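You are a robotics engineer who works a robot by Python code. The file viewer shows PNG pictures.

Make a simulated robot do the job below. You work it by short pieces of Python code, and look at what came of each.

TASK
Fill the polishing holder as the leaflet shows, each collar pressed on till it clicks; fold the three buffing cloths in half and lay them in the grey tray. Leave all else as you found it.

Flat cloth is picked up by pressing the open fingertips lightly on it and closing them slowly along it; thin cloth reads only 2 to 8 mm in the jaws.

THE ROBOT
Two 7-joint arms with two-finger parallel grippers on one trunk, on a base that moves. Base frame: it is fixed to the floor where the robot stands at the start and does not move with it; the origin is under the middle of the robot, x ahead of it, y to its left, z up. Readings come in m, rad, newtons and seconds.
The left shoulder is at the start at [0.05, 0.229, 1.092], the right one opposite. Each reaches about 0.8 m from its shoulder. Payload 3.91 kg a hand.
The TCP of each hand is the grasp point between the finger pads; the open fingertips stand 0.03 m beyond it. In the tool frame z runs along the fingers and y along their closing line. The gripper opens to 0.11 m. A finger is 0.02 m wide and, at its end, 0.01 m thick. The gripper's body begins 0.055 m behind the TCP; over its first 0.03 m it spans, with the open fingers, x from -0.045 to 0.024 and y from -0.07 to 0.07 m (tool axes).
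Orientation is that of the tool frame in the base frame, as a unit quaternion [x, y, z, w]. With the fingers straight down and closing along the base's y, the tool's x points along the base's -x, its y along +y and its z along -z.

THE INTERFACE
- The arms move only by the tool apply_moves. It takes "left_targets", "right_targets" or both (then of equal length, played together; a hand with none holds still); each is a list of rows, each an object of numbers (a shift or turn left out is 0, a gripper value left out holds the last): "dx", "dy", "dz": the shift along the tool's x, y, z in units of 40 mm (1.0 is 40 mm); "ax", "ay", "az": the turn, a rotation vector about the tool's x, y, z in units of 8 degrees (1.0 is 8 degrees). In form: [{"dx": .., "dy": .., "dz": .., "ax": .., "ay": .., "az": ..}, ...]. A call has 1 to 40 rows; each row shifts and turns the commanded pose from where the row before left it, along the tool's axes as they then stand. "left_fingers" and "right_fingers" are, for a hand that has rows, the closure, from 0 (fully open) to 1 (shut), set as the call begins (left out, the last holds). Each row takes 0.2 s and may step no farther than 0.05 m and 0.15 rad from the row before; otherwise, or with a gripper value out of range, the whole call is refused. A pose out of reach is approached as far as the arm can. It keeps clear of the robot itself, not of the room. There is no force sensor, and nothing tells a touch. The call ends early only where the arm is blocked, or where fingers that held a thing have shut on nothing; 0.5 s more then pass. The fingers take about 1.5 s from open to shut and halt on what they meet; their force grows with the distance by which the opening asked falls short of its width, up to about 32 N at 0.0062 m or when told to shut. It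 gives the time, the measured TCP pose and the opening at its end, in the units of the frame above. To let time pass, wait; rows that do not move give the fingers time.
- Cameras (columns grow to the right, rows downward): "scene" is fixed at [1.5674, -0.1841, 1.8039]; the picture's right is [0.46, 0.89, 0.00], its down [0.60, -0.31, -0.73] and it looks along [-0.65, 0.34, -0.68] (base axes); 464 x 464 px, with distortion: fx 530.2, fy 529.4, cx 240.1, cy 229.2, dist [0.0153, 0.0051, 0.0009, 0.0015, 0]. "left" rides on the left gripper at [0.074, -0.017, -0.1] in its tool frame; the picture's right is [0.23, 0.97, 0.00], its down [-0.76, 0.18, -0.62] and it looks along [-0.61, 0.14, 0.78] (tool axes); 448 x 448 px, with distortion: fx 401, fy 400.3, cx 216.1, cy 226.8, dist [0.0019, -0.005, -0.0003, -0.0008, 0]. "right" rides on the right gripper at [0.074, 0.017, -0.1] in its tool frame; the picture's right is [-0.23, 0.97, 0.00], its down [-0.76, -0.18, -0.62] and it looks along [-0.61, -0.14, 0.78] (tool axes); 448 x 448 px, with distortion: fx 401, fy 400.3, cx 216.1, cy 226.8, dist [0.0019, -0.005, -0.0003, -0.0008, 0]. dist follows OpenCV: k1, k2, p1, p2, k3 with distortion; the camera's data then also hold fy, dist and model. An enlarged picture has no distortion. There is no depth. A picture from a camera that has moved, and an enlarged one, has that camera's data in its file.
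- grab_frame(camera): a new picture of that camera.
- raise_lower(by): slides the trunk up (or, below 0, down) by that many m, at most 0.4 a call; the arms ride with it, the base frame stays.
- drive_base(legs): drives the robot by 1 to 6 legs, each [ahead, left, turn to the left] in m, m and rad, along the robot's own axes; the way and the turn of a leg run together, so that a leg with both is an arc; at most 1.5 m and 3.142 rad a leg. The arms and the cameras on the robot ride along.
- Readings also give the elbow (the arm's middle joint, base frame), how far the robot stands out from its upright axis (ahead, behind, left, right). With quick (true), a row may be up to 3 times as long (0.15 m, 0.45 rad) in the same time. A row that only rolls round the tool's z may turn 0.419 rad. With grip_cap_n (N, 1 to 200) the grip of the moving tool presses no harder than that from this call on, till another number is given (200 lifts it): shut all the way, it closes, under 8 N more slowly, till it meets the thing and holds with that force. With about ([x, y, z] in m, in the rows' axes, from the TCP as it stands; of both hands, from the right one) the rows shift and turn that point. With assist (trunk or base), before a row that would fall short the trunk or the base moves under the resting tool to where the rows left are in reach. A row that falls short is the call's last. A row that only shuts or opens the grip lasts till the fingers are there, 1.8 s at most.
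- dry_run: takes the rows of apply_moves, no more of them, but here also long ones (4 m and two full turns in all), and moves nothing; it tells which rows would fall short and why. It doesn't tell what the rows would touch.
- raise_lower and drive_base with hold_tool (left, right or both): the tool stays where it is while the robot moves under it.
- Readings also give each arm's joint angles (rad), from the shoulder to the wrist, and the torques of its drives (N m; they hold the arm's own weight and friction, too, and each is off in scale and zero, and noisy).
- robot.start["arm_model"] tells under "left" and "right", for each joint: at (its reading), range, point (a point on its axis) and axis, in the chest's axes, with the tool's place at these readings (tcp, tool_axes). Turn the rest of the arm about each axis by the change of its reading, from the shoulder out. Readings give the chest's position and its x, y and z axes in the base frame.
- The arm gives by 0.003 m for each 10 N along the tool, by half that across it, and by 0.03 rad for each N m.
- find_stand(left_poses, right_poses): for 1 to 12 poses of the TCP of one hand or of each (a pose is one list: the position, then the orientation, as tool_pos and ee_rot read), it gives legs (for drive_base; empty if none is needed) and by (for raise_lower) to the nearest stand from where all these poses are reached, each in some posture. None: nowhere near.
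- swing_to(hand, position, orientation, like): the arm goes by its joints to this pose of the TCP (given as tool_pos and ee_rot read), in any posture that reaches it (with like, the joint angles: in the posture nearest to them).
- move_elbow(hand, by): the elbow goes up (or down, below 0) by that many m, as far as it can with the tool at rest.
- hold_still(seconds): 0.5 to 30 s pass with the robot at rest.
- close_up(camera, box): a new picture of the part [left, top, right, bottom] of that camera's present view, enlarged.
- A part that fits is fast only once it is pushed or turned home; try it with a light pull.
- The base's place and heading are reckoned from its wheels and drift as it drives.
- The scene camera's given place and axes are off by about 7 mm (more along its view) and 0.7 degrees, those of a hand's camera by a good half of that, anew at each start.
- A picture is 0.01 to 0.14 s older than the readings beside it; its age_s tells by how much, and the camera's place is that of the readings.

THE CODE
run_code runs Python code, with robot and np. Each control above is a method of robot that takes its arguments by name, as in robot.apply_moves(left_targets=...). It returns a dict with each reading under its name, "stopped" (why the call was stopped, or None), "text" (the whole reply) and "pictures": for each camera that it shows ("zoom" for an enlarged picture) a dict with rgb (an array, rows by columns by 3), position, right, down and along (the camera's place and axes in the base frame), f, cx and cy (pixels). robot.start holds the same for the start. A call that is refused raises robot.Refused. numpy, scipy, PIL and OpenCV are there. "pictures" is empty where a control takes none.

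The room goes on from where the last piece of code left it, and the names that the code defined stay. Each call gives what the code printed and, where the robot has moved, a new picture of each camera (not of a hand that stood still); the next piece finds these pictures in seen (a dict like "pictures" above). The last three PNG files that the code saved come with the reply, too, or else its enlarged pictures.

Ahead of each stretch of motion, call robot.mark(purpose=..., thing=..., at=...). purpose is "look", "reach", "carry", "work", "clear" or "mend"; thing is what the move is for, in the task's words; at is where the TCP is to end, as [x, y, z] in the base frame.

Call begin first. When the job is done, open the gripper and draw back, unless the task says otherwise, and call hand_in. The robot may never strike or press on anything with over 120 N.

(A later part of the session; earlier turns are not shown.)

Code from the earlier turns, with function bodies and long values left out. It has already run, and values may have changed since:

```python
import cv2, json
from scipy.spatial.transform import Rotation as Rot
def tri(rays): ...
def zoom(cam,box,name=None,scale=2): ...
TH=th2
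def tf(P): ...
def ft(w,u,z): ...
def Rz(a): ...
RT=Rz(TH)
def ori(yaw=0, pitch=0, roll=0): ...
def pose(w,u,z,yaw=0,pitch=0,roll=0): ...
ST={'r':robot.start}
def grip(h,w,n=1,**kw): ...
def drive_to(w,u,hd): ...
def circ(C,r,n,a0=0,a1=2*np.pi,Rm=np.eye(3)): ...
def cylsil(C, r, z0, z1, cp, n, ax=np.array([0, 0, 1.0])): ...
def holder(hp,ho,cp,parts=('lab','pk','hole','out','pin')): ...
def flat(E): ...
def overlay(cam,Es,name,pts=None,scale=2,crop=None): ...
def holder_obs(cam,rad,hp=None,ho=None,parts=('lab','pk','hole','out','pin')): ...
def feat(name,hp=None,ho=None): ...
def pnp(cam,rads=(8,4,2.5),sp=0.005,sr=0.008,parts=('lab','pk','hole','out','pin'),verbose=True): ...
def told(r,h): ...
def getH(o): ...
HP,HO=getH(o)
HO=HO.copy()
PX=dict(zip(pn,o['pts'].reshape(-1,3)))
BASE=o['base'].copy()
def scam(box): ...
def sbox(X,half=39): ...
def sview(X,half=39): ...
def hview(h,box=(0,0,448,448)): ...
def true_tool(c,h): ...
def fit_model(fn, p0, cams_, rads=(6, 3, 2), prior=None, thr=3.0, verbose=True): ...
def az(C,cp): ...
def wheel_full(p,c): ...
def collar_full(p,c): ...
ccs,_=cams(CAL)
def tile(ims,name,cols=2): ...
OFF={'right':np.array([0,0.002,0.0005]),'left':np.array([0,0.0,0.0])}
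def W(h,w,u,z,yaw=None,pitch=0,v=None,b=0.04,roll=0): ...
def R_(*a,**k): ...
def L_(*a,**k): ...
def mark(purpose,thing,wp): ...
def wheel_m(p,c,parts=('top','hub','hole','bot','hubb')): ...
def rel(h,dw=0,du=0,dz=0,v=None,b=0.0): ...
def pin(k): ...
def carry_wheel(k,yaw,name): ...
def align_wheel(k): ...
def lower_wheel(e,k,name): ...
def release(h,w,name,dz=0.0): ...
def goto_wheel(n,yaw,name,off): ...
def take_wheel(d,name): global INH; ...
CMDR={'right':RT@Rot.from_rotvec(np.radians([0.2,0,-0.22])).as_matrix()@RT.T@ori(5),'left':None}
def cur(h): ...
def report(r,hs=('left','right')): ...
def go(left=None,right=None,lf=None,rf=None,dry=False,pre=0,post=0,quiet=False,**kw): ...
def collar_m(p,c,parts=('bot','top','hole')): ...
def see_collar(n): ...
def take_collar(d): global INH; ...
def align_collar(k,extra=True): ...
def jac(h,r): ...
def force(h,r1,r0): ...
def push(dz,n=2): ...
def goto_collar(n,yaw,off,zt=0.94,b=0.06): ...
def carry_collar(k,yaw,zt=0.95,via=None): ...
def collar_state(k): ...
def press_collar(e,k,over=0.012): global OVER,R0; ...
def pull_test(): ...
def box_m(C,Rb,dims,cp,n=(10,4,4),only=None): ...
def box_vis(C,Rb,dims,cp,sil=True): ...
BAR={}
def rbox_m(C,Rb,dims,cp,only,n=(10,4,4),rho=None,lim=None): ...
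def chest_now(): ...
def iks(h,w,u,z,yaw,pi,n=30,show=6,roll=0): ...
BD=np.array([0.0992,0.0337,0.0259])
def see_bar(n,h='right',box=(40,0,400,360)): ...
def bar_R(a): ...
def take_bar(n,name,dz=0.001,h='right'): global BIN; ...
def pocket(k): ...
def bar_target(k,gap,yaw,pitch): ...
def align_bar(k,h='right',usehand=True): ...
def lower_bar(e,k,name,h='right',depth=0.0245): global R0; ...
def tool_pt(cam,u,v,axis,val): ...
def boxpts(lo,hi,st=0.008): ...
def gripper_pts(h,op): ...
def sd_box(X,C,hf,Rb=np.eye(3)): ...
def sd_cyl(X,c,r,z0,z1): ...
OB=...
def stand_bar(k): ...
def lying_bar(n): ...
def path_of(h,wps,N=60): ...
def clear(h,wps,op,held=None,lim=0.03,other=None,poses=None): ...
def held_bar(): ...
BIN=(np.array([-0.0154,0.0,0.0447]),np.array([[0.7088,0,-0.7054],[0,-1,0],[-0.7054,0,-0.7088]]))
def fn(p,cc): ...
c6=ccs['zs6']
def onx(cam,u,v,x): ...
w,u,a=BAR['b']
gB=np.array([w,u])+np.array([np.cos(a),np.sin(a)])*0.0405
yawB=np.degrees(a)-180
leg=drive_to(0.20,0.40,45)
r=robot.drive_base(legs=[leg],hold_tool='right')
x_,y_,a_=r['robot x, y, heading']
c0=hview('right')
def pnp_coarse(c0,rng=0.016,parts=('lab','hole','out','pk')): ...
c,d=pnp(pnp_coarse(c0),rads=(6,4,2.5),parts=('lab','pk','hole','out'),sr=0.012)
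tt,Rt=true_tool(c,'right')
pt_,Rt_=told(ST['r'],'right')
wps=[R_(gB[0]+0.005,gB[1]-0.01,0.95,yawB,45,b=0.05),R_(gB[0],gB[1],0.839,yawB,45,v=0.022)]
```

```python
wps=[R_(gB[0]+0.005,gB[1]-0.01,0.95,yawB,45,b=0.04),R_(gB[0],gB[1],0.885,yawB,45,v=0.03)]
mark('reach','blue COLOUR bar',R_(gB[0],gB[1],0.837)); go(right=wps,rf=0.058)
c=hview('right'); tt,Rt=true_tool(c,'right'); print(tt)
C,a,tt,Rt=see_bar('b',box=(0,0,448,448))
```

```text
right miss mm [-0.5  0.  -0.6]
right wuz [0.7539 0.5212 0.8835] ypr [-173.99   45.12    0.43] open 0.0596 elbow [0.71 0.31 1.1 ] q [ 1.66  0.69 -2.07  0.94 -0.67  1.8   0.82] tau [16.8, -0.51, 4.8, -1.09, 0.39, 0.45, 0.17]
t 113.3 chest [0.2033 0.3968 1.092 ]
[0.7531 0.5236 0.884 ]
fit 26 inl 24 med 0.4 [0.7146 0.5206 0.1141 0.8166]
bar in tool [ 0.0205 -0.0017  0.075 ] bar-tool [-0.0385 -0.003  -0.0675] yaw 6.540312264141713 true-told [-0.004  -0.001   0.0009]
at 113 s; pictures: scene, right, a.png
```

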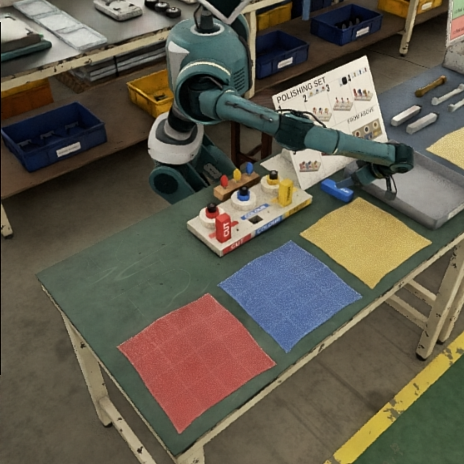

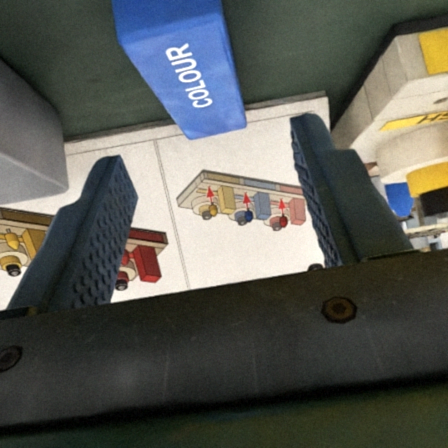

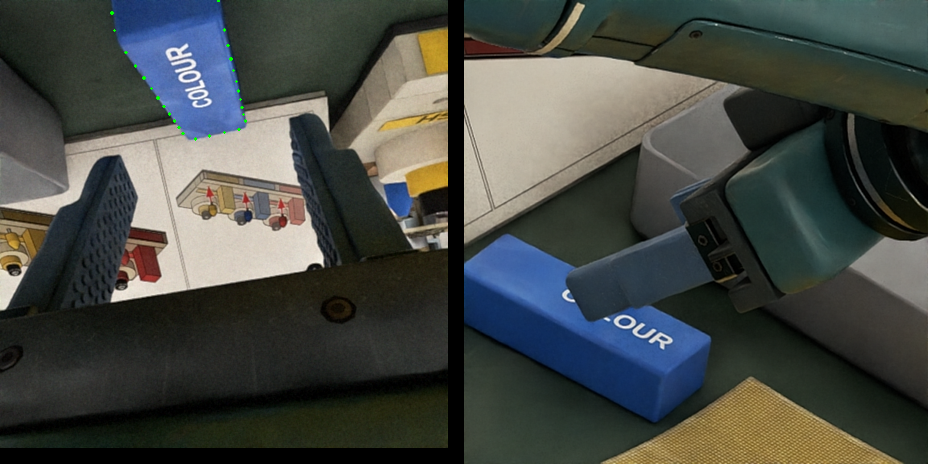

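```python
p_,_=cur('right'); CMDR['right']=None
wp=(p_+RT@np.array([0.002,0.0015,-0.0475]),ori(-173.9,45),0.018,0)
mark('reach','blue COLOUR bar',wp); go(right=[wp])
BAR['b'][:2]=C[:2]
take_bar('b','blue COLOUR bar',dz=0.0); print(BIN)
```

```text
right miss mm [ 0.2 -0.1  0.2]
right wuz [0.756  0.5226 0.8362] ypr [-173.57   44.7    -0.05] open 0.0596 elbow [0.7  0.32 1.08] q [ 1.56  0.65 -2.07  0.86 -0.69  1.75  0.75] tau [16.0, 0.46, 3.99, -0.99, 0.38, 0.43, 0.1]
t 114.5 chest [0.2032 0.3967 1.092 ]
right miss mm [ 0.3 -0.1  0. ]
right wuz [0.7563 0.5225 0.8362] ypr [-173.19   44.89   -0.61] open 0.0337 elbow [0.7  0.32 1.08] q [ 1.55  0.65 -2.06  0.86 -0.68  1.75  0.74] tau [16.08, 0.07, 3.53, -1.31, 0.42, 0.55, 0.08]
t 115.8 chest [0.2032 0.3967 1.092 ]
fit 35 inl 24 med 0.49 [0.717  0.5215 0.0961 0.8148]
bar in tool [-0.012  -0.0008  0.0429] bar-tool [-0.0386 -0.0034 -0.022 ] yaw 5.504320321114169 true-told [-0.0031  0.0015  0.0027]
(array([-0.012 , -0.0008,  0.0429]), array([[ 0.709 ,  0.0205, -0.7049],
       [ 0.0187, -0.9998, -0.0102],
       [-0.7049, -0.006 , -0.7092]]))
at 116 s; pictures: scene, right, a.png
```

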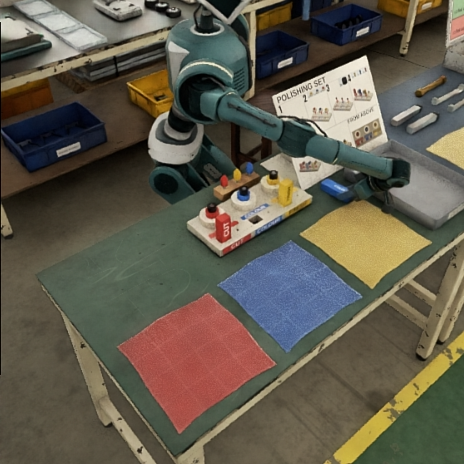

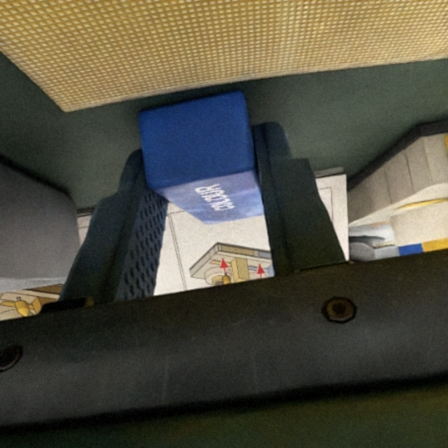

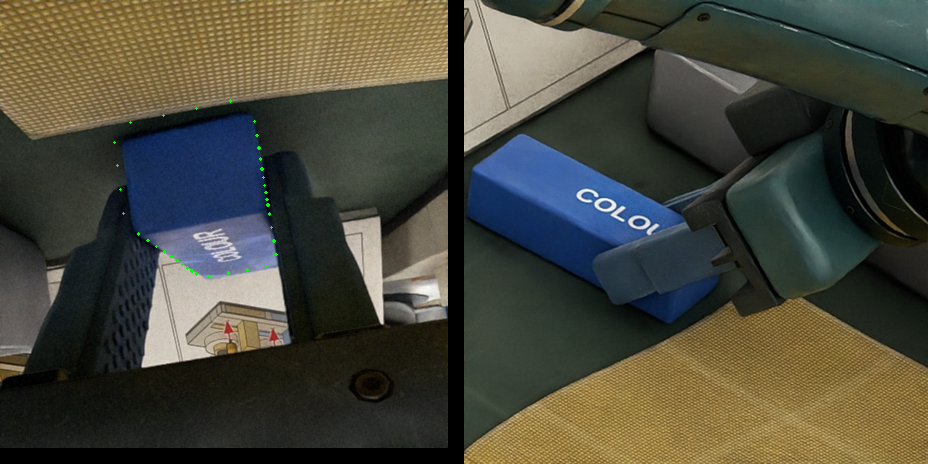

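```python
BIN=(np.array([-0.016,0.0,0.045]),np.array([[0.7088,0,-0.7054],[0,-1,0],[-0.7054,0,-0.7088]]))
OB.pop('barb')
OFF['right']=np.array([-0.003,0.0,0.001])
wps=[rel('right',dw=0.003,dz=0.11,b=0.05),R_(0.725,0.385,1.025,-180,-10)]
clear('right',wps,0.034,held_bar()); go(right=wps,dry=True)
T=bar_target(1,0.011,-180,-45)
mark('carry','blue COLOUR bar',R_(*T)); go(right=wps)
leg=drive_to(0.19,0.26,11); print(leg)
r=robot.drive_base(legs=[leg],hold_tool='right'); report(r); x_,y_,a_=r['robot x, y, heading']; print(tf(np.array([x_,y_,0])),np.degrees(a_-TH))
CMDR['right']=None; CMDR['left']=None
```

```text
held-table -0@0; finger-table 5@0; body-tray 17@0; cam-table 21@0; held-leaflet 25@0; held-bary 30@54
13 every row is in reach
bar axes [ 0.0024  0.      1.     -0.      1.      0.     -1.     -0.      0.0024]
right miss mm [ 0.1 -0.8 -0.1]
right wuz [0.7281 0.3842 1.0239] ypr [179.89 -10.2   -0.37] open 0.0337 elbow [0.65 0.09 1.14] q [ 2.47  1.38 -2.13  2.1  -1.45  1.75  1.45] tau [7.96, -7.37, 6.19, -1.38, -0.12, 0.15, 0.06]
t 118.7 chest [0.2034 0.3968 1.0911]
[-0.0744540504608533, -0.1142831554501999, -0.5824219388625136]
left wuz [0.4512 0.6637 1.1496] ypr [10.43  0.05  0.22] open 0.11 elbow [0.19 0.77 1.24] q [-0.16  2.05  0.7   1.89  2.21 -1.86  0.62] tau [5.97, 7.22, 4.4, -3.04, 0.03, 0.03, 0.09]
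right wuz [0.7282 0.3797 1.0233] ypr [179.32 -10.18  -0.31] open 0.0337 elbow [0.56 0.11 1.21] q [ 2.    0.03 -1.89  1.09 -1.22  1.45  1.19] tau [17.14, 1.5, 4.91, -2.62, -0.16, -0.04, 0.07]
t 123.9 chest [0.1897 0.2638 1.0923]
[0.1882 0.2643 0.    ] 10.393921741390676
at 124 s; pictures: scene, right, left
```

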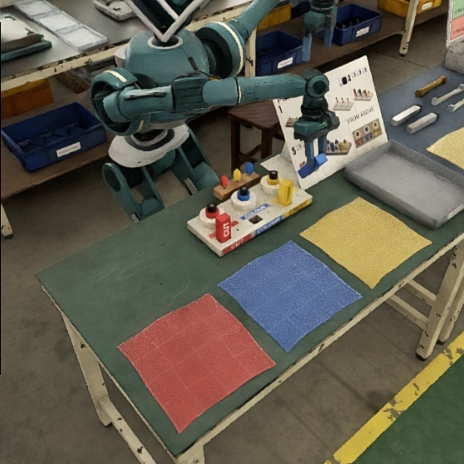

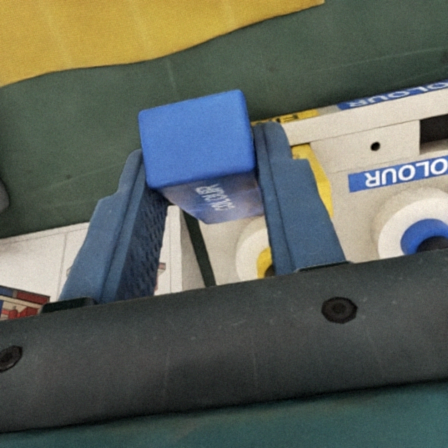

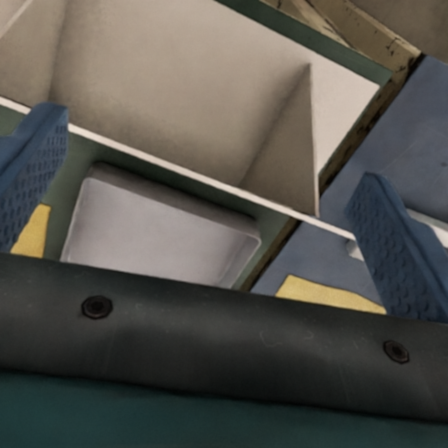

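```python
c,d=pnp(pnp_coarse(hview('right'),0.012),rads=(6,4,2.5),parts=('lab','pk','hole','out'),sr=0.008); tt,Rt=true_tool(c,'right'); pt_,Rt_=told(ST['r'],'right')
print('true-told',tt-pt_,Rot.from_matrix(Rt@Rt_.T).as_rotvec())
OFF['right']=np.clip(tt-pt_,-0.01,0.01)+[0,0.001,0]
T=bar_target(1,0.012,-180,-45.4)
wps=[R_(0.665,0.245,1.02,-180,-45.4,b=0.05),R_(T[0],T[1],T[2]+0.02,-180,-45.4,b=0.015),R_(*T,-180,-45.4,v=0.012)]
clear('right',wps,0.034,held_bar()); go(right=wps,dry=True)
```

```text
(np.int64(66), np.float64(-0.002), np.float64(0.0))
pnp 62 inl 58 med 0.21 [ 0.0003 -0.0005  0.0001 -0.0022 -0.003   0.0038]
true-told [-0.0023  0.0013  0.0001] [-0.0017 -0.0051  0.0082]
bar axes [-0.0046  0.      1.     -0.      1.      0.     -1.     -0.     -0.0046]
held-holder 12@60; held-bary 21@22; held-wheel1 27@58
11 every row is in reach
at 124 s; pictures: scene, 239_zoom.png
```

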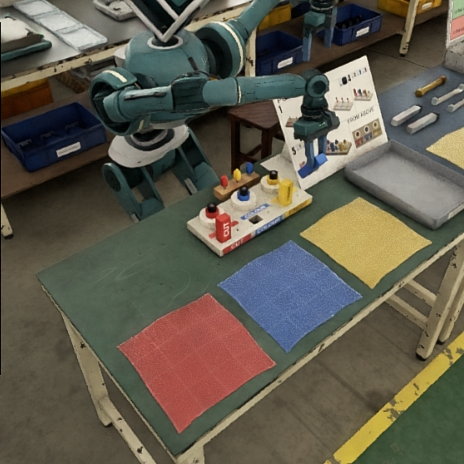

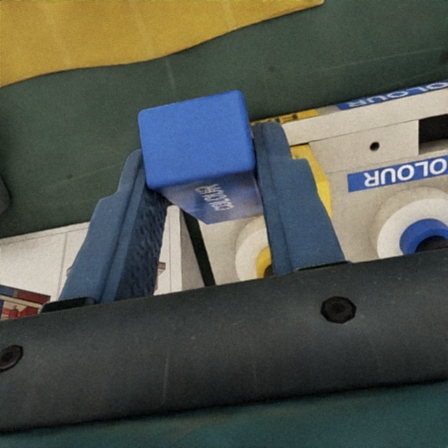

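```python
wps=[R_(0.665,0.245,1.02,-180.3,-45.4,b=0.05),R_(T[0],T[1],T[2]+0.02,-180.3,-45.4,b=0.015),R_(*T,-180.3,-45.4,v=0.012)]
mark('carry','blue COLOUR bar',wps[-1]); go(right=wps)
k=1
s=sview(pocket(k)+[0,0,0.045],26); s,ds=pnp(s,rads=(4,2.5),sp=0.0005,sr=0.0005,parts=('lab','pk','hole','out'))
c,d=pnp(hview('right'),rads=(10,5,2.5),parts=('lab','pk','hole','out')); tt,Rt=true_tool(c,'right'); print('true-told',tt-told(ST['r'],'right')[0])
cz=hview('right',(110,70,290,250)).at(c.p,c.R)
C0=tt+Rt@BIN[0]; Rb0=Rt@BIN[1]; print(C0-Rb0[:,0]*BD[0]/2-pocket(k))
vs=box_vis(C0,Rb0,BD,s.p); vh=box_vis(C0,Rb0,BD,cz.p)
p=fit_model(fn,np.zeros(6),[s,cz],rads=(16,10,5,3),prior=[.004,.004,.004,.015,.015,.015],thr=2.5)
Rb=Rot.from_rotvec(p[3:6]).as_matrix()@Rb0; e=C0+p[:3]-Rb[:,0]*BD[0]/2-pocket(k); print('bottom-pocket',e,'axis',Rb[:,0],'wide',Rb[:,1])
tile([overlay(s,[flat(fn(p,s))[0],flat(holder(HP,HO,s.p,('pk',)))[0]],None,scale=1),overlay(cz,[flat(fn(p,cz))[0],flat(holder(HP,HO,c.p,('pk','lab')))[0]],None,scale=1)],'a.png')
```

```text
right miss mm [0.4 0.2 0.5]
right wuz [0.6473 0.2257 0.9381] ypr [179.86 -45.07   0.14] open 0.0337 elbow [ 0.54 -0.02  1.25] q [ 2.18  0.41 -2.26  2.27 -2.16  1.26  2.17] tau [11.88, 0.35, 4.41, -1.01, -0.72, 0.47, 0.02]
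t 126.5 chest [0.1898 0.2639 1.0922]
pnp 61 inl 41 med 0.8 [-0.      0.0001 -0.0001  0.0001 -0.0001  0.0001]
pnp 70 inl 67 med 0.21 [ 0.0006 -0.0008  0.0006 -0.002   0.0054  0.0029]
true-told [-0.0007  0.0013  0.0005]
[ 0.0013 -0.001   0.0127]
fit 96 inl 90 med 0.38 [ 0.0011  0.0003 -0.0018  0.0025  0.0016 -0.0048]
bottom-pocket [ 0.0024 -0.0006  0.0109] axis [ 0.0061 -0.0004  1.    ] wide [0.0015 1.     0.0004]
at 127 s; pictures: scene, right, a.png
```

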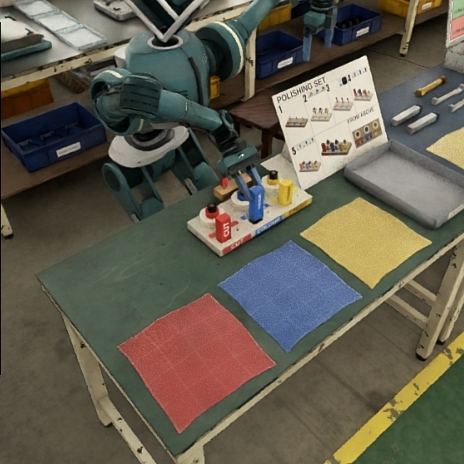

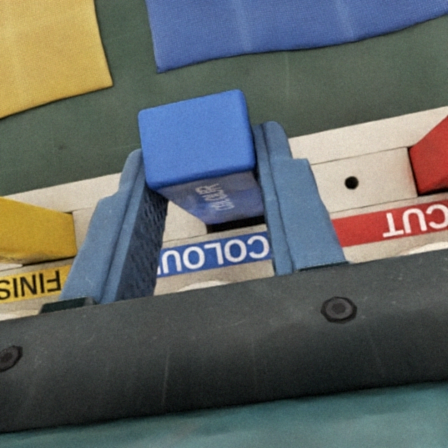

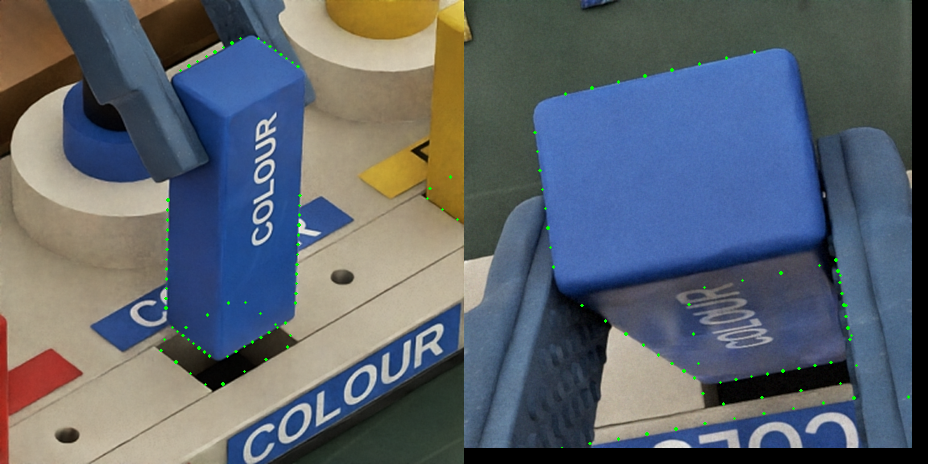

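```python
lower_bar(e,1,'blue COLOUR bar',depth=0.025)
```

```text
right miss mm [-0.6 -0.2  0.9]
right wuz [0.6443 0.226  0.9031] ypr [179.75 -45.43   0.13] open 0.0337 elbow [ 0.56 -0.01  1.21] q [ 2.04  0.41 -2.26  2.26 -2.29  1.32  2.22] tau [10.98, -0.85, 4.1, -0.41, -0.51, 0.22, 0.05]
t 128.4 chest [0.1897 0.2638 1.0933]
F [-1.2168  0.474  -1.4979]
at 128 s; pictures: scene, right, a.png
```

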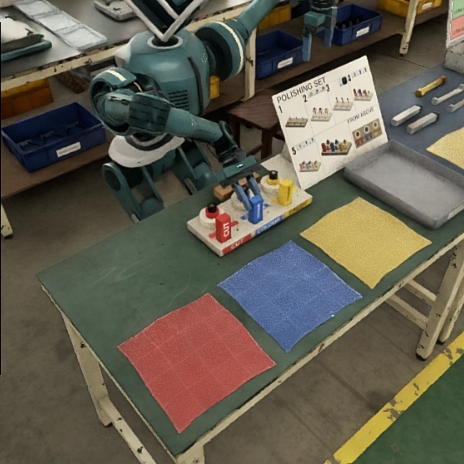

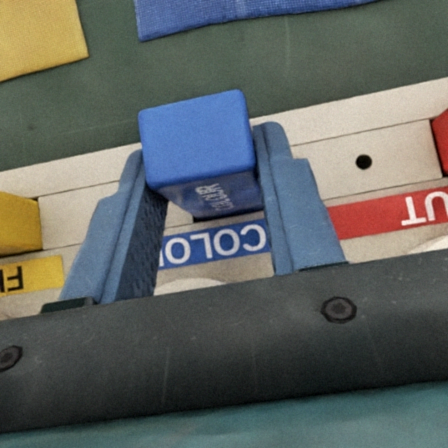

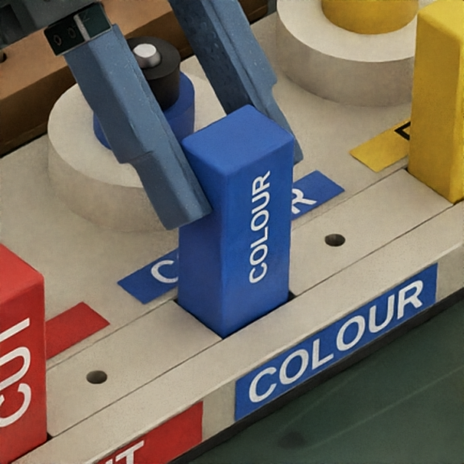

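```python
def axR(ax):
    ax=ax/np.linalg.norm(ax); x_=np.cross([0,1,0],ax); x_/=np.linalg.norm(x_); return np.c_[x_,np.cross(ax,x_),ax]
def point_full(p,c,parts=('top','sil','bot','shank','cone')):
    # p: top centre (3), tilt w,u, Rtop, R, cone h, head h, shank r, shank length seen
    T=np.array(p[:3]); ax=np.array([p[3],p[4],1.]); ax/=np.linalg.norm(ax); Rm=axR(ax); rt,R1,hc,hh,rs,ls=p[5:11]; v=Rm.T@(c.p-T); a=np.arctan2(v[1],v[0]); E={}
    if 'top' in parts: E['top']=circ(T,rt,12,Rm=Rm)
    if 'sil' in parts: E['sil']=cylsil(T,R1,-hh+0.003,-hc-0.002,c.p,7,ax)
    if 'bot' in parts: E['bot']=circ(T-ax*hh,R1-0.0003,12,a-1.1,a+1.1,Rm)
    if 'cone' in parts: E['cone']=circ(T-ax*hc,R1,8,a+np.pi-1.3,a+np.pi+1.3,Rm) if v[2]>1.8*np.hypot(v[0],v[1]) else circ(T-ax*hc,R1,8,a-1.0,a+1.0,Rm)
    if 'shank' in parts:
        z0=-hh-R1*v[2]/np.hypot(v[0],v[1])-0.0008
        E['shank']=cylsil(T,rs,-hh-ls,max(z0,-hh-ls+0.001),c.p,8,ax)
    return E
PT={}; ims=[]
for n,kk in (('r','redpt tip'),('y','yeltip'),('b','bluetip')):
    cs_=[ccs['zs5'],ccs['zl3']]
    fn=lambda p,c:point_full(p,c,('top','sil','bot','shank') if c is cs_[0] else ('top','sil','bot','cone'))
    p=fit_model(fn,[*PX[kk],0,0,0.004,0.011,0.011,0.034,0.003,0.0118],cs_,rads=(10,5,3),prior=[.002,.002,.002,.03,.03,.002,.003,.004,.005,.001,.0001],thr=1.0); PT[n]=p
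tile([overlay(ccs['zs5'],[flat(point_full(PT[n],ccs['zs5']))[0] for n in PT],None,scale=2,crop=(100,120,760,580)),overlay(ccs['zl3'],[flat(point_full(PT[n],ccs['zl3'],('top','sil','bot','cone')))[0] for n in PT],None,scale=2,crop=(60,80,720,380))],'a.png',1)
```

```text
fit 98 inl 91 med 0.19 [ 0.4981  0.2527  0.8781  0.0082 -0.0079  0.0038  0.0108  0.0114  0.0321  0.0031  0.0118]
fit 97 inl 90 med 0.2 [ 0.4986  0.3021  0.8782  0.0278 -0.0104  0.0042  0.0107  0.0114  0.0319  0.0033  0.0118]
fit 100 inl 92 med 0.19 [ 0.4979  0.3516  0.8782  0.0006 -0.0128  0.0038  0.0108  0.0116  0.032   0.0031  0.0118]
at 128 s; pictures: a.png
```

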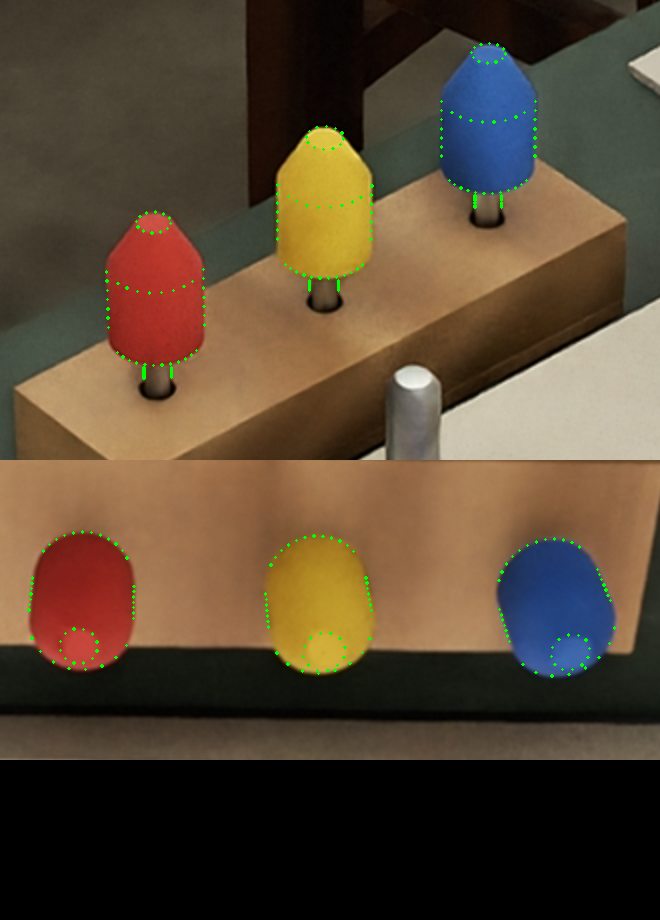

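```python
PD=[0.0039,0.0108,0.0114,0.032,0.003]
OB['barb']=stand_bar(1)
OFF['right']=np.array([-0.0003,0.002,0.001])
def goto_point(n,yaw,zt=0.975,first=0.05,dry=False):
    w,u=PT[n][:2]
    wps=[rel('right',dz=first,b=0.02),R_(w+0.01,u,zt,yaw,0,b=0.05),R_(w,u,0.92,yaw,0,b=0.02),R_(w,u,0.879,yaw,0,v=0.018)]
    clear('right',wps,0.044); go(right=wps,dry=True); return wps
wps=goto_point('r',-90)
```

```text
finger-barb 4@0; finger-ptr 12@54; finger-block 17@60; body-wheel1 22@0; finger-wheel1 24@59; finger-holder 24@60
21 every row is in reach
at 128 s; pictures: scene
```

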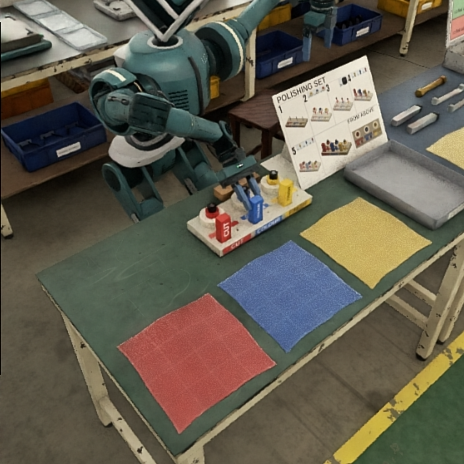

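```python
mark('clear','blue COLOUR bar',rel('right',dz=-0.001)); go(right=[rel('right',dz=-0.001)],rf=0.052,quiet=True)
wps[0]=rel('right',dz=0.05,b=0.02)
mark('reach','red polishing point',wps[-1]); go(right=wps,rf=0.048)
def point_m(p,c,parts,ls=0.0118): return point_full([*p[:5],*PD,ls],c,parts)
def see_point(n):
    c=hview('right',(135,95,295,255)); tt,Rt=true_tool(c,'right'); X0=PT[n][:3]
    fn=lambda p,c:point_m([*p,0,0],c,('top','sil','bot','cone'))
    # coarse by colour
    im=c.sm(2); hsv=cv2.cvtColor(np.clip(im,0,255).astype(np.uint8),cv2.COLOR_RGB2HSV); Hh=hsv[...,0].astype(int)
    m={'r':(Hh<6)|(Hh>172),'y':(Hh>20)&(Hh<34),'b':(Hh>100)&(Hh<125)}[n]&(hsv[...,1]>165)
    nl,lab,stt,cen=cv2.connectedComponentsWithStats(m.astype(np.uint8)); uv=c.proj(X0-[0,0,0.018])
    i=min([i for i in range(1,nl) if stt[i,4]>3000],key=lambda i:np.linalg.norm(cen[i]-uv)); X1=c.onz(*cen[i],X0[2]-0.02,sc=1)+[0,0,0.02]
    p=fit_model(fn,X1,[c],rads=(16,8,4),prior=[.005,.005,.001],thr=1.5)
    print('top-tool',p-tt,'true-told',X0-(p-tt)-told(ST['r'],'right')[0]); overlay(c,[flat(fn(p,c))[0]],'a.png',scale=1); return p-tt
d=see_point('r')
```

```text
right miss mm [0.3 0.5 0.3]
right wuz [0.4988 0.2512 0.8783] ypr [-90.09  -0.14   0.18] open 0.0475 elbow [ 0.56 -0.    1.22] q [ 2.06  0.38 -2.12  2.25 -1.41  1.02  0.32] tau [11.06, -0.69, 4.46, -0.26, -0.1, -0.05, 0.06]
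t 133.6 chest [0.1899 0.2638 1.0932]
fit 43 inl 30 med 0.39 [0.4965 0.2549 0.8766]
top-tool [-0.0023  0.0022 -0.0021] true-told [ 0.0017 -0.0007  0.0019]
at 134 s; pictures: scene, right, a.png
```

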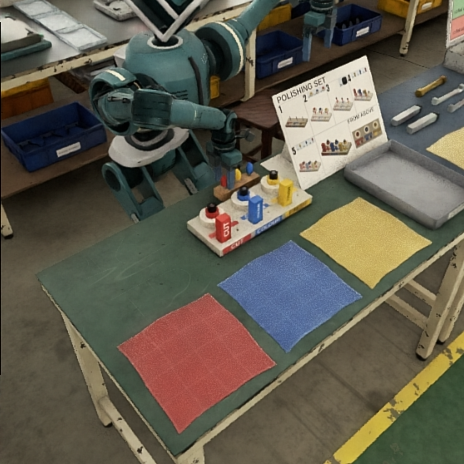

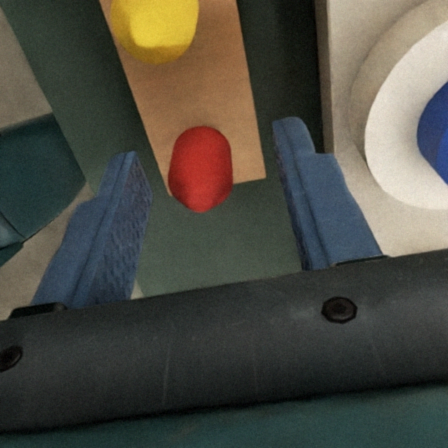

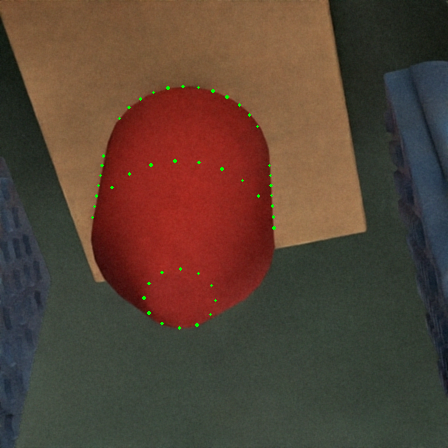

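```python
def hole(k): return feat('hole:%d'%k)
def take_point(d,n,name):
    global PIN
    wp=rel('right',d[0],d[1],d[2]+0.001); mark('reach',name,wp); go(right=[wp],rf=0.032,quiet=True); grip('right',0.0,grip_cap_n=20)
    c=hview('right',(135,95,295,255)); tt,Rt=true_tool(c,'right')
    fn=lambda p,c:point_m([*p,0,0],c,('top','sil','bot','cone')); p=fit_model(fn,tt-[0,0,0.001],[c],rads=(12,6,3),prior=[.005,.005,.0007],thr=1.5); PIN=Rt.T@(p-tt); print('top in tool',PIN)
    assert 0.017<ST['r']['right_opening']<0.024
def carry_point(k,n,name,yaw=-90,zh=0.916):
    H=hole(k); OB.pop('pt'+n,None)
    wps=[rel('right',dz=0.034,v=0.012,b=0.004),rel('right',dw=0.004,dz=0.115,b=0.04),R_(H[0],H[1],0.995,yaw,0,b=0.04),R_(H[0],H[1],zh,yaw,0,v=0.02)]
    held=np.vstack([circ((0,0,z),0.011 if z<0.033 else 0.003,10)[0] for z in np.arange(0,0.0721,0.008)])
    clear('right',wps,0.022,held,lim=0.02); mark('carry',name,wps[-1]); go(right=wps)
take_point(d,'r','red polishing point')
OFF['right']=np.array([0.0,0.0008,0.001])
carry_point(0,'r','red polishing point',zh=0.918)
c,d=pnp(hview('right'),rads=(10,5,2.5),parts=('lab','pk','hole','out')); tt,Rt=true_tool(c,'right'); print('true-told',tt-told(ST['r'],'right')[0],'tool-hole',tt-hole(0))
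uv=c.proj(tt-[0,0,0.07]); print(uv)
cz=hview('right',(uv[0]-45,uv[1]-45,uv[0]+45,uv[1]+45)).at(c.p,c.R); s=sview(hole(0)+[0,0,0.03],18)
overlay(s,[circ(hole(0),HP['hr'],12)[0]],'a.png'); overlay(cz,[circ(hole(0),HP['hr'],12)[0]],'b.png')
```

```text
right wuz [0.4963 0.2531 0.8771] ypr [-90.09  -0.14   0.18] open 0.0209 elbow [0.56 0.   1.22] q [ 2.05  0.37 -2.12  2.26 -1.42  1.02  0.33] tau [11.69, 0.14, 4.46, -0.51, 0.02, 0.1, 0.04]
t 135.1 chest [0.1899 0.2638 1.0932]
fit 36 inl 21 med 0.59 [0.4964 0.2548 0.8763]
top in tool [0.0002 0.0001 0.0012]
held-block -14@2; held-table 2@0; held-holder 13@60; finger-block 16@0
right miss mm [ 0.3 -0.1 -0.2]
right wuz [0.6659 0.1615 0.9168] ypr [-89.93  -0.07   0.09] open 0.0209 elbow [ 0.54 -0.1   1.19] q [ 2.02  0.71 -2.11  1.84 -1.3   1.26 -0.39] tau [14.4, -1.27, 6.09, -1.12, 0.0, 0.03, 0.13]
t 138.4 chest [0.1899 0.2639 1.0932]
pnp 32 inl 28 med 0.28 [ 0.0018  0.001   0.0004 -0.0047  0.0024 -0.0004]
true-told [0.0015 0.0025 0.0011] tool-hole [0.0018 0.0016 0.0848]
[210.0423 116.9633]
at 138 s; pictures: scene, right, a.png, b.png
```

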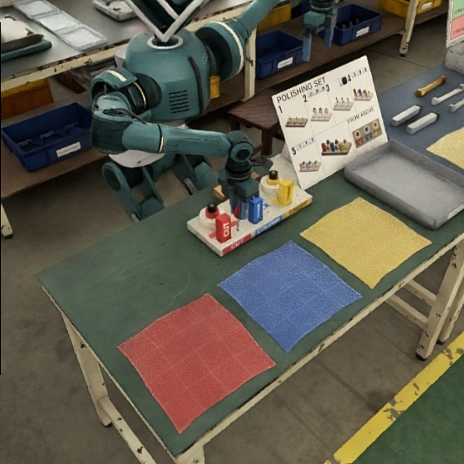

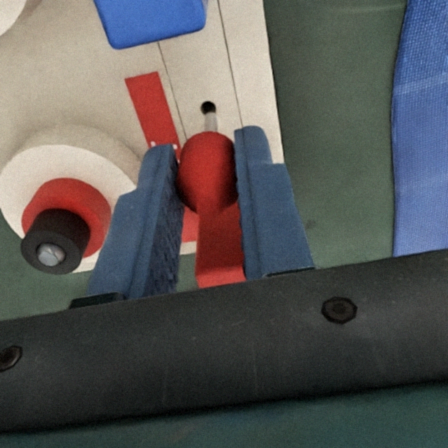

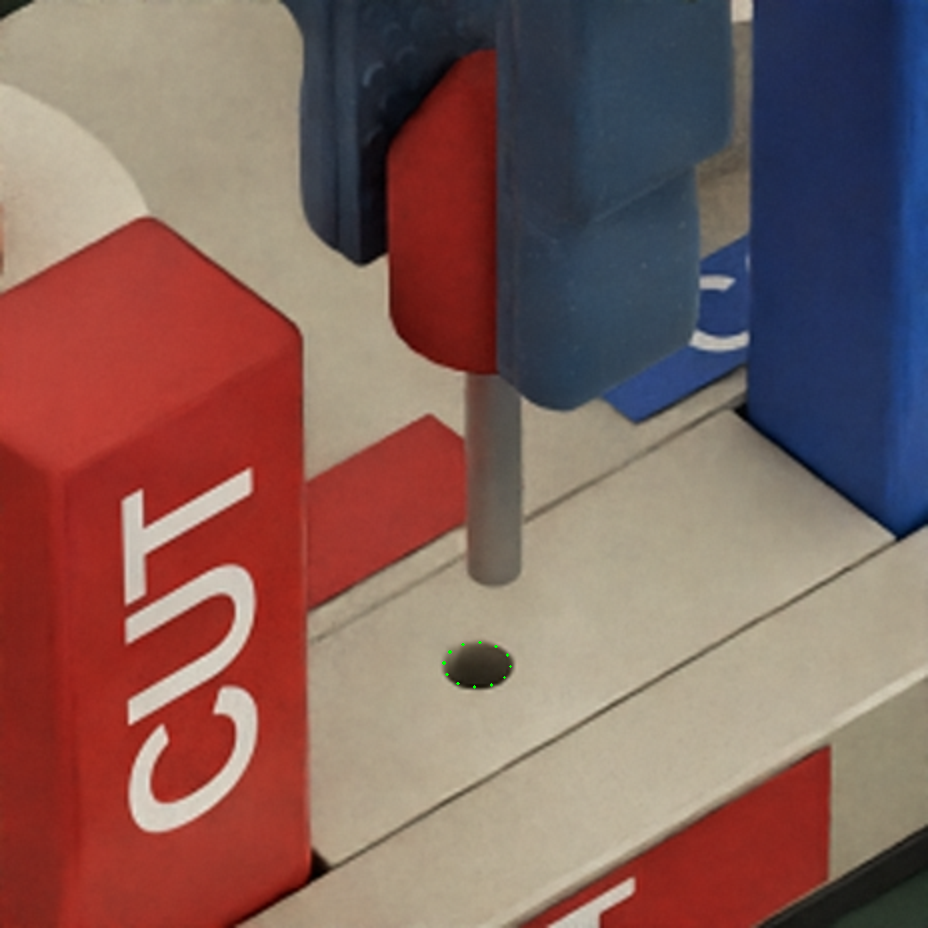

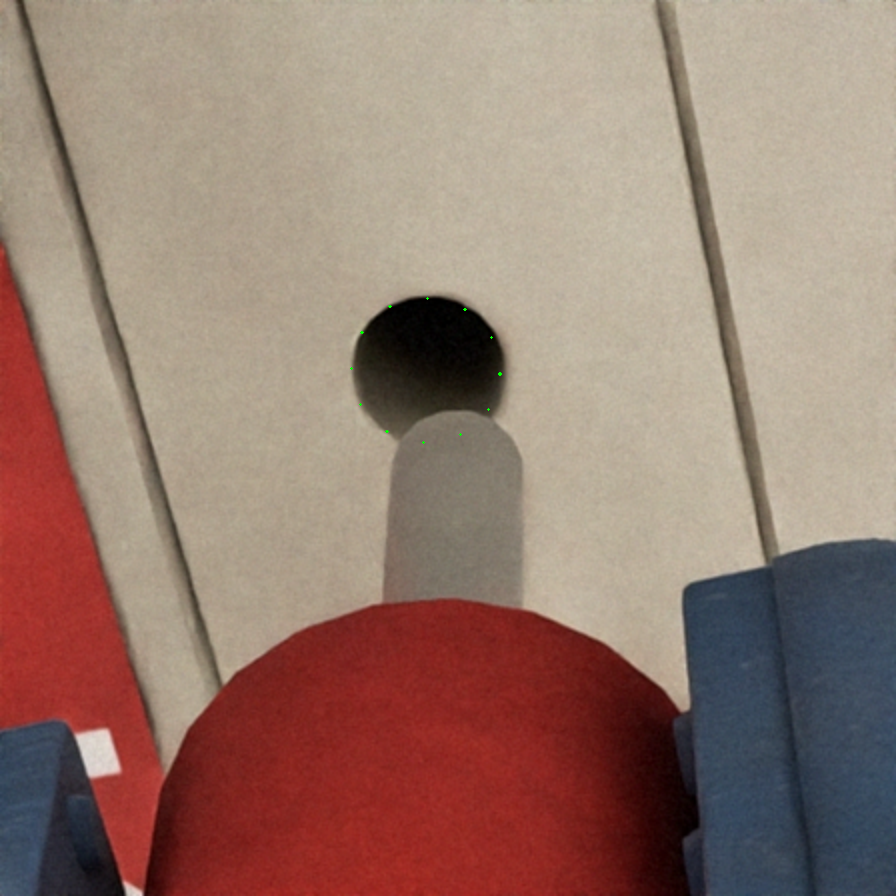

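```python
def anchor(cam,k,arc=(0,2*np.pi)):
    a=az(hole(k),cam.p)
    p=fit_model(lambda p,c:{'h':circ([p[0],p[1],hole(k)[2]],p[2],24,a+arc[0],a+arc[1])},[*hole(k)[:2],HP['hr']+0.0001],[cam],rads=(8,4,3),prior=[.002,.002,.0002],thr=3,verbose=False)
    return p[:2]-hole(k)[:2]
def tip_m(p,c):
    ax=np.array([p[3],p[4],1.]); ax/=np.linalg.norm(ax); Rm=axR(ax); T=np.array(p[:3]); a=az(T,c.p); v=c.p-T
    L=min(0.026,0.039-0.0112*v[2]/np.hypot(v[0],v[1])-0.001)
    return {'sil':cylsil(T,p[5],0.002,L,c.p,10,ax),'end':circ(T,p[5],14,a-1.3,a+1.3,Rm)}
TIP={}
def align_point(k,first=False,guess=None,fixed=None):
    c,d=pnp(hview('right'),rads=(10,5,2.5),parts=('lab','pk','hole','out'),verbose=False); tt,Rt=true_tool(c,'right')
    X0=tt+Rt@TIP.get('in',np.array([0,0,0.0725])); uv=c.proj(X0)
    cz=hview('right',(uv[0]-45,uv[1]-45,uv[0]+45,uv[1]+45)).at(c.p,c.R); s=sview(hole(k)+[0,0,0.02],18)
    if fixed is None:
        dh=anchor(cz,k,(-2.0,2.0)); ds=anchor(s,k); TIP['ds']=ds
    else:
        dh=anchor(cz,k,(-1.3,1.3)) if fixed=='arc' else np.zeros(2); ds=TIP['ds']
    cz=cz.moved(np.r_[-dh,0,0,0,0]); s=s.moved(np.r_[-ds,0,0,0,0]); print('anchor',dh,ds)
    if guess is not None: X0=tri([cz.ray(*guess[0]),s.ray(*guess[1])])[0]
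    p=fit_model(tip_m,[*X0,0,0,0.003],[cz,s],rads=(12,6,3) if first else (6,3),prior=[.002,.002,.003,.03,.03,.0003],thr=1.5)
    TIP['in']=Rt.T@(p[:3]-tt); e=p[:3]-hole(k); print('tip-hole mm',np.round(e*1000,2),'tilt',p[3:5],'tip in tool',TIP['in'])
    tile([overlay(cc,[flat(tip_m(p,cc))[0],circ(hole(k),HP['hr'],16)[0]],None,scale=2,crop=cr) for cc,cr in ((cz,(200,200,700,700)),(s,(214,300,714,800)))],'a.png')
    return e,p
e,p=align_point(0,first=True,guess=[(457,470),(495,568)])
```

```text
anchor [ 0.0001 -0.0001] [ 0.0001 -0.0001]
fit 57 inl 30 med 0.79 [0.667  0.1619 0.8402 0.0004 0.0813 0.0029]
tip-hole mm [ 1.42 -0.51  7.05] tilt [0.0004 0.0813] tip in tool [-0.002  -0.0003  0.0777]
at 138 s; pictures: a.png
```

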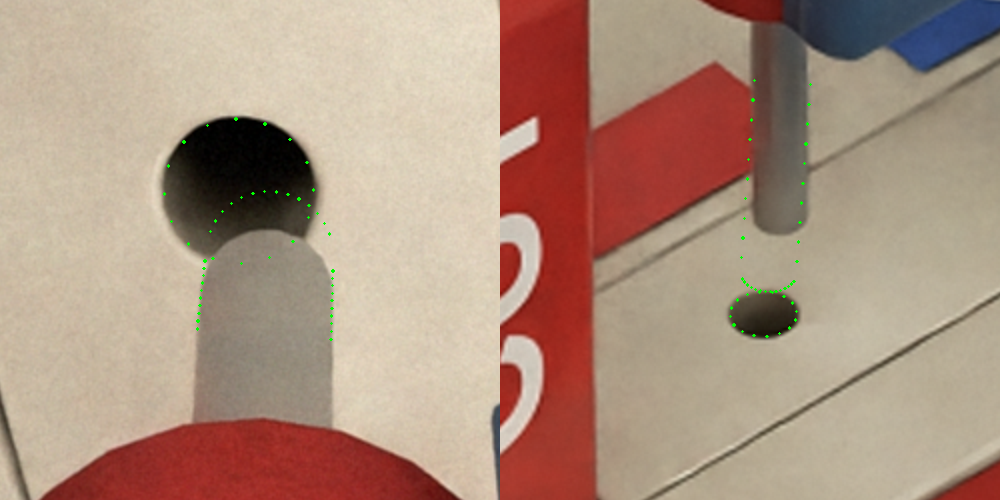

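```python
TIP['in']=np.array([0,0,0.0712]); e,p=align_point(0,first=True)
```

```text
anchor [ 0.0002 -0.0001] [ 0.0001 -0.0001]
fit 68 inl 65 med 0.16 [ 0.6673  0.1633  0.8478 -0.0064  0.0068  0.0029]
tip-hole mm [ 1.69  0.87 14.69] tilt [-0.0064  0.0068] tip in tool [-0.0007 -0.0001  0.0701]
at 138 s; pictures: a.png
```

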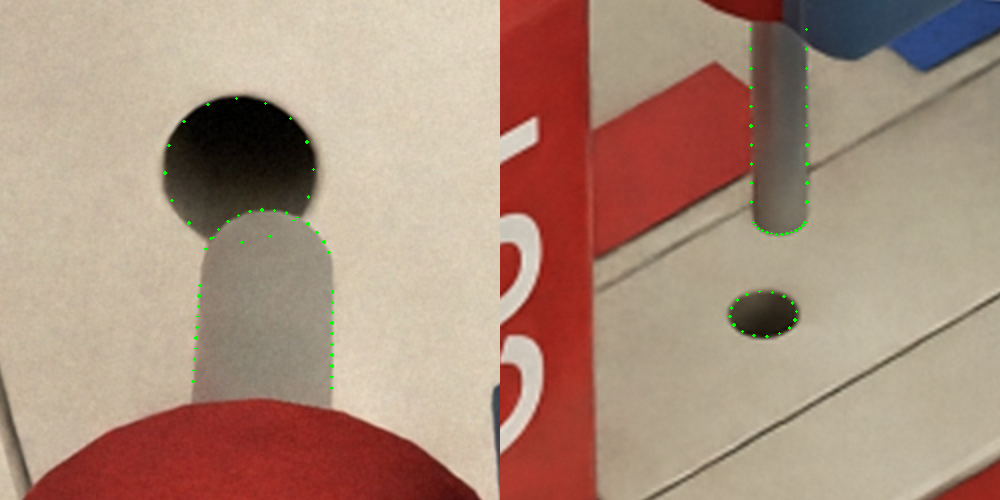

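```python
def near_point(e,k,name,gap=0.003):
    wps=[rel('right',-e[0],-e[1],-(e[2]-gap)*0.6,v=0.005),rel('right',-e[0],-e[1],-(e[2]-gap),v=0.004)]
    mark('carry',name,wps[-1]); go(right=wps); return align_point(k,fixed='arc')
e,p=near_point(e,0,'red polishing point')
```

```text
right miss mm [ 0.4 -0.6 -0. ]
right wuz [0.6646 0.16   0.9051] ypr [-90.09  -0.07   0.09] open 0.0209 elbow [ 0.54 -0.1   1.19] q [ 2.    0.71 -2.12  1.85 -1.32  1.25 -0.38] tau [13.5, -1.12, 5.66, -0.78, -0.03, 0.04, 0.11]
t 139.3 chest [0.1899 0.2639 1.0932]
anchor [ 0.0001 -0.    ] [ 0.0001 -0.0001]
fit 66 inl 57 med 0.29 [0.666  0.1617 0.8367 0.0055 0.004  0.0031]
tip-hole mm [ 0.34 -0.73  3.59] tilt [0.0055 0.004 ] tip in tool [-0.0009 -0.0001  0.0701]
at 139 s; pictures: scene, right, a.png
```

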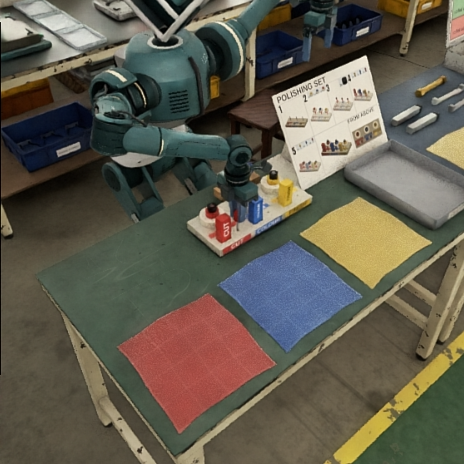

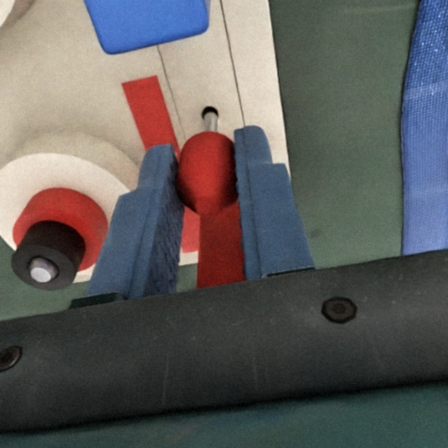

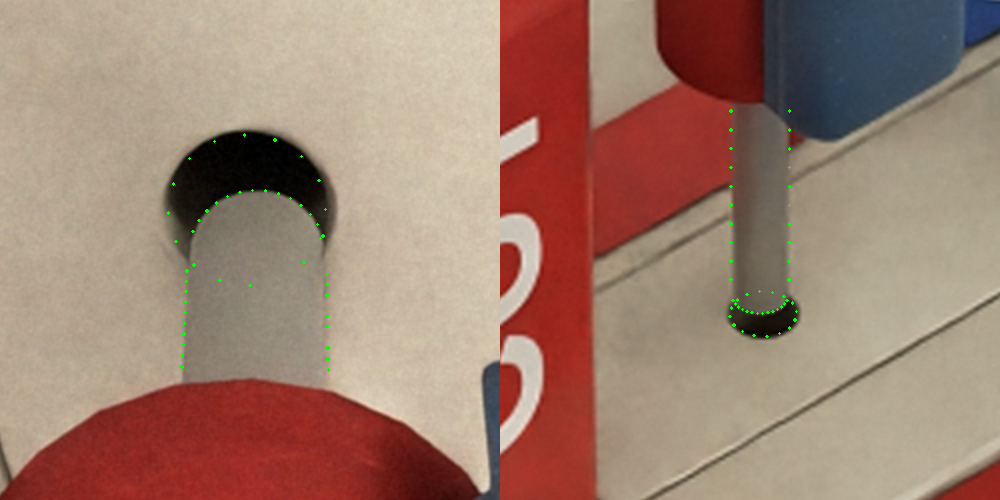

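```python
def insert_point(e,k,name,depth=0.0235):
    global R0
    R0=ST['r']; z0=R0['right_tool_pos'][2]
    wps=[rel('right',-e[0],-e[1],-max(e[2]-0.002,0.0005),v=0.002),rel('right',-e[0],-e[1],-(e[2]+0.0025),v=0.002)]
    mark('carry',name,rel('right',-e[0],-e[1],-(e[2]+depth))); r=go(right=wps); F=force('right',r,R0); print('F',F)
    short=r['right_tool_pos'][2]-wps[-1][0][2]
    c=hview('right',(135,75,295,235)); tt,Rt=true_tool(c,'right')
    pp=fit_model(lambda p,c:point_m([*p,0,0],c,('top','sil','bot')),tt+Rt@PIN,[c],rads=(8,4),prior=[.005,.005,.003],thr=1.5,verbose=False); print('slip',Rt.T@(pp-tt)-PIN)
    s=sview(hole(k)+[0,0,0.02],18); tile([overlay(c,[],None,scale=1),overlay(s,[],None,scale=1)],'a.png')
    return short,F
short,F=insert_point(e,0,'red polishing point')
```

```text
right miss mm [-0.1  0.9  0.6]
right wuz [0.6642 0.1617 0.8996] ypr [-90.09  -0.07   0.09] open 0.0209 elbow [ 0.54 -0.1   1.18] q [ 1.99  0.71 -2.12  1.85 -1.33  1.23 -0.38] tau [13.26, -1.47, 6.24, -0.8, -0.06, -0.03, 0.08]
t 140.4 chest [0.1899 0.2638 1.0932]
F [0.1834 0.5124 0.5783]
slip [-0.0006 -0.0004  0.0011]
at 140 s; pictures: scene, right, a.png
```

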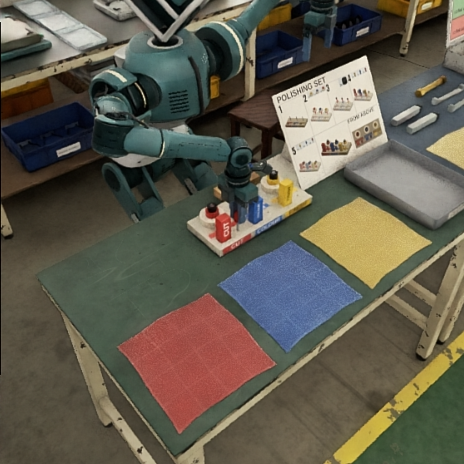

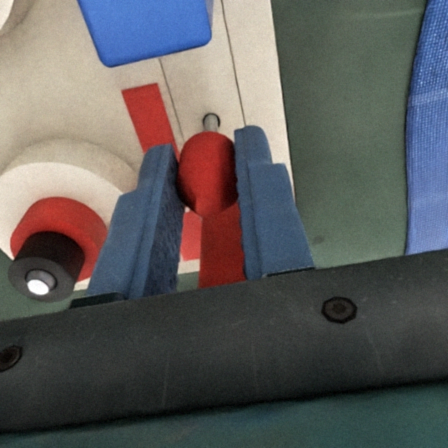

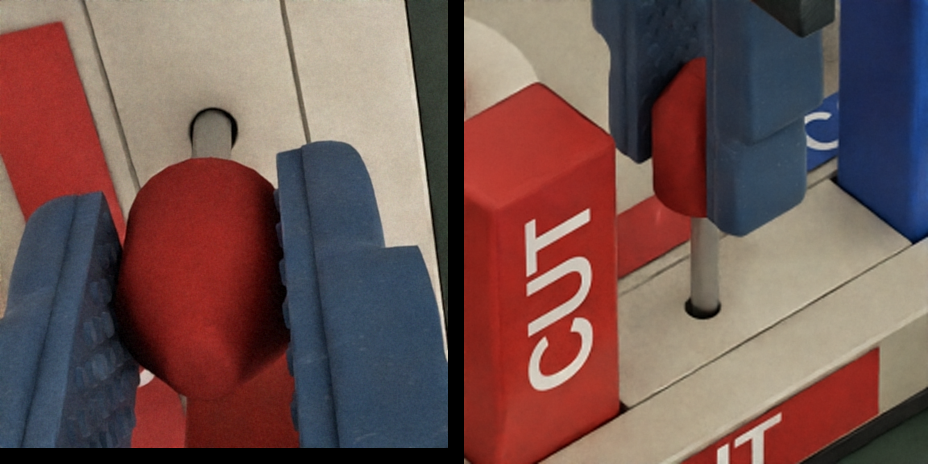

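```python
def finish_point(k,name,dw=0.0,du=0.0,dz=0.0225):
    wps=[rel('right',dw,du,-dz,v=0.007)]; mark('carry',name,wps[-1]); r=go(right=wps); F=force('right',r,R0); print('F',F)
    overlay(sview(hole(k)+[0,0,0.02],22),[],'a.png',scale=1); return r['right_tool_pos'][2]-wps[-1][0][2]
finish_point(0,'red polishing point',0.0,-0.0003)
```

```text
right miss mm [-0.   0.2  1.8]
right wuz [0.6642 0.1616 0.8789] ypr [-90.09  -0.07   0.09] open 0.0209 elbow [ 0.55 -0.09  1.17] q [ 1.95  0.7  -2.14  1.84 -1.37  1.2  -0.36] tau [12.15, -1.7, 5.2, -0.36, -0.09, -0.25, 0.15]
t 141.5 chest [0.1895 0.2638 1.0933]
F [ 0.6417  1.4745 -3.6035]
at 142 s; pictures: scene, right, a.png
```

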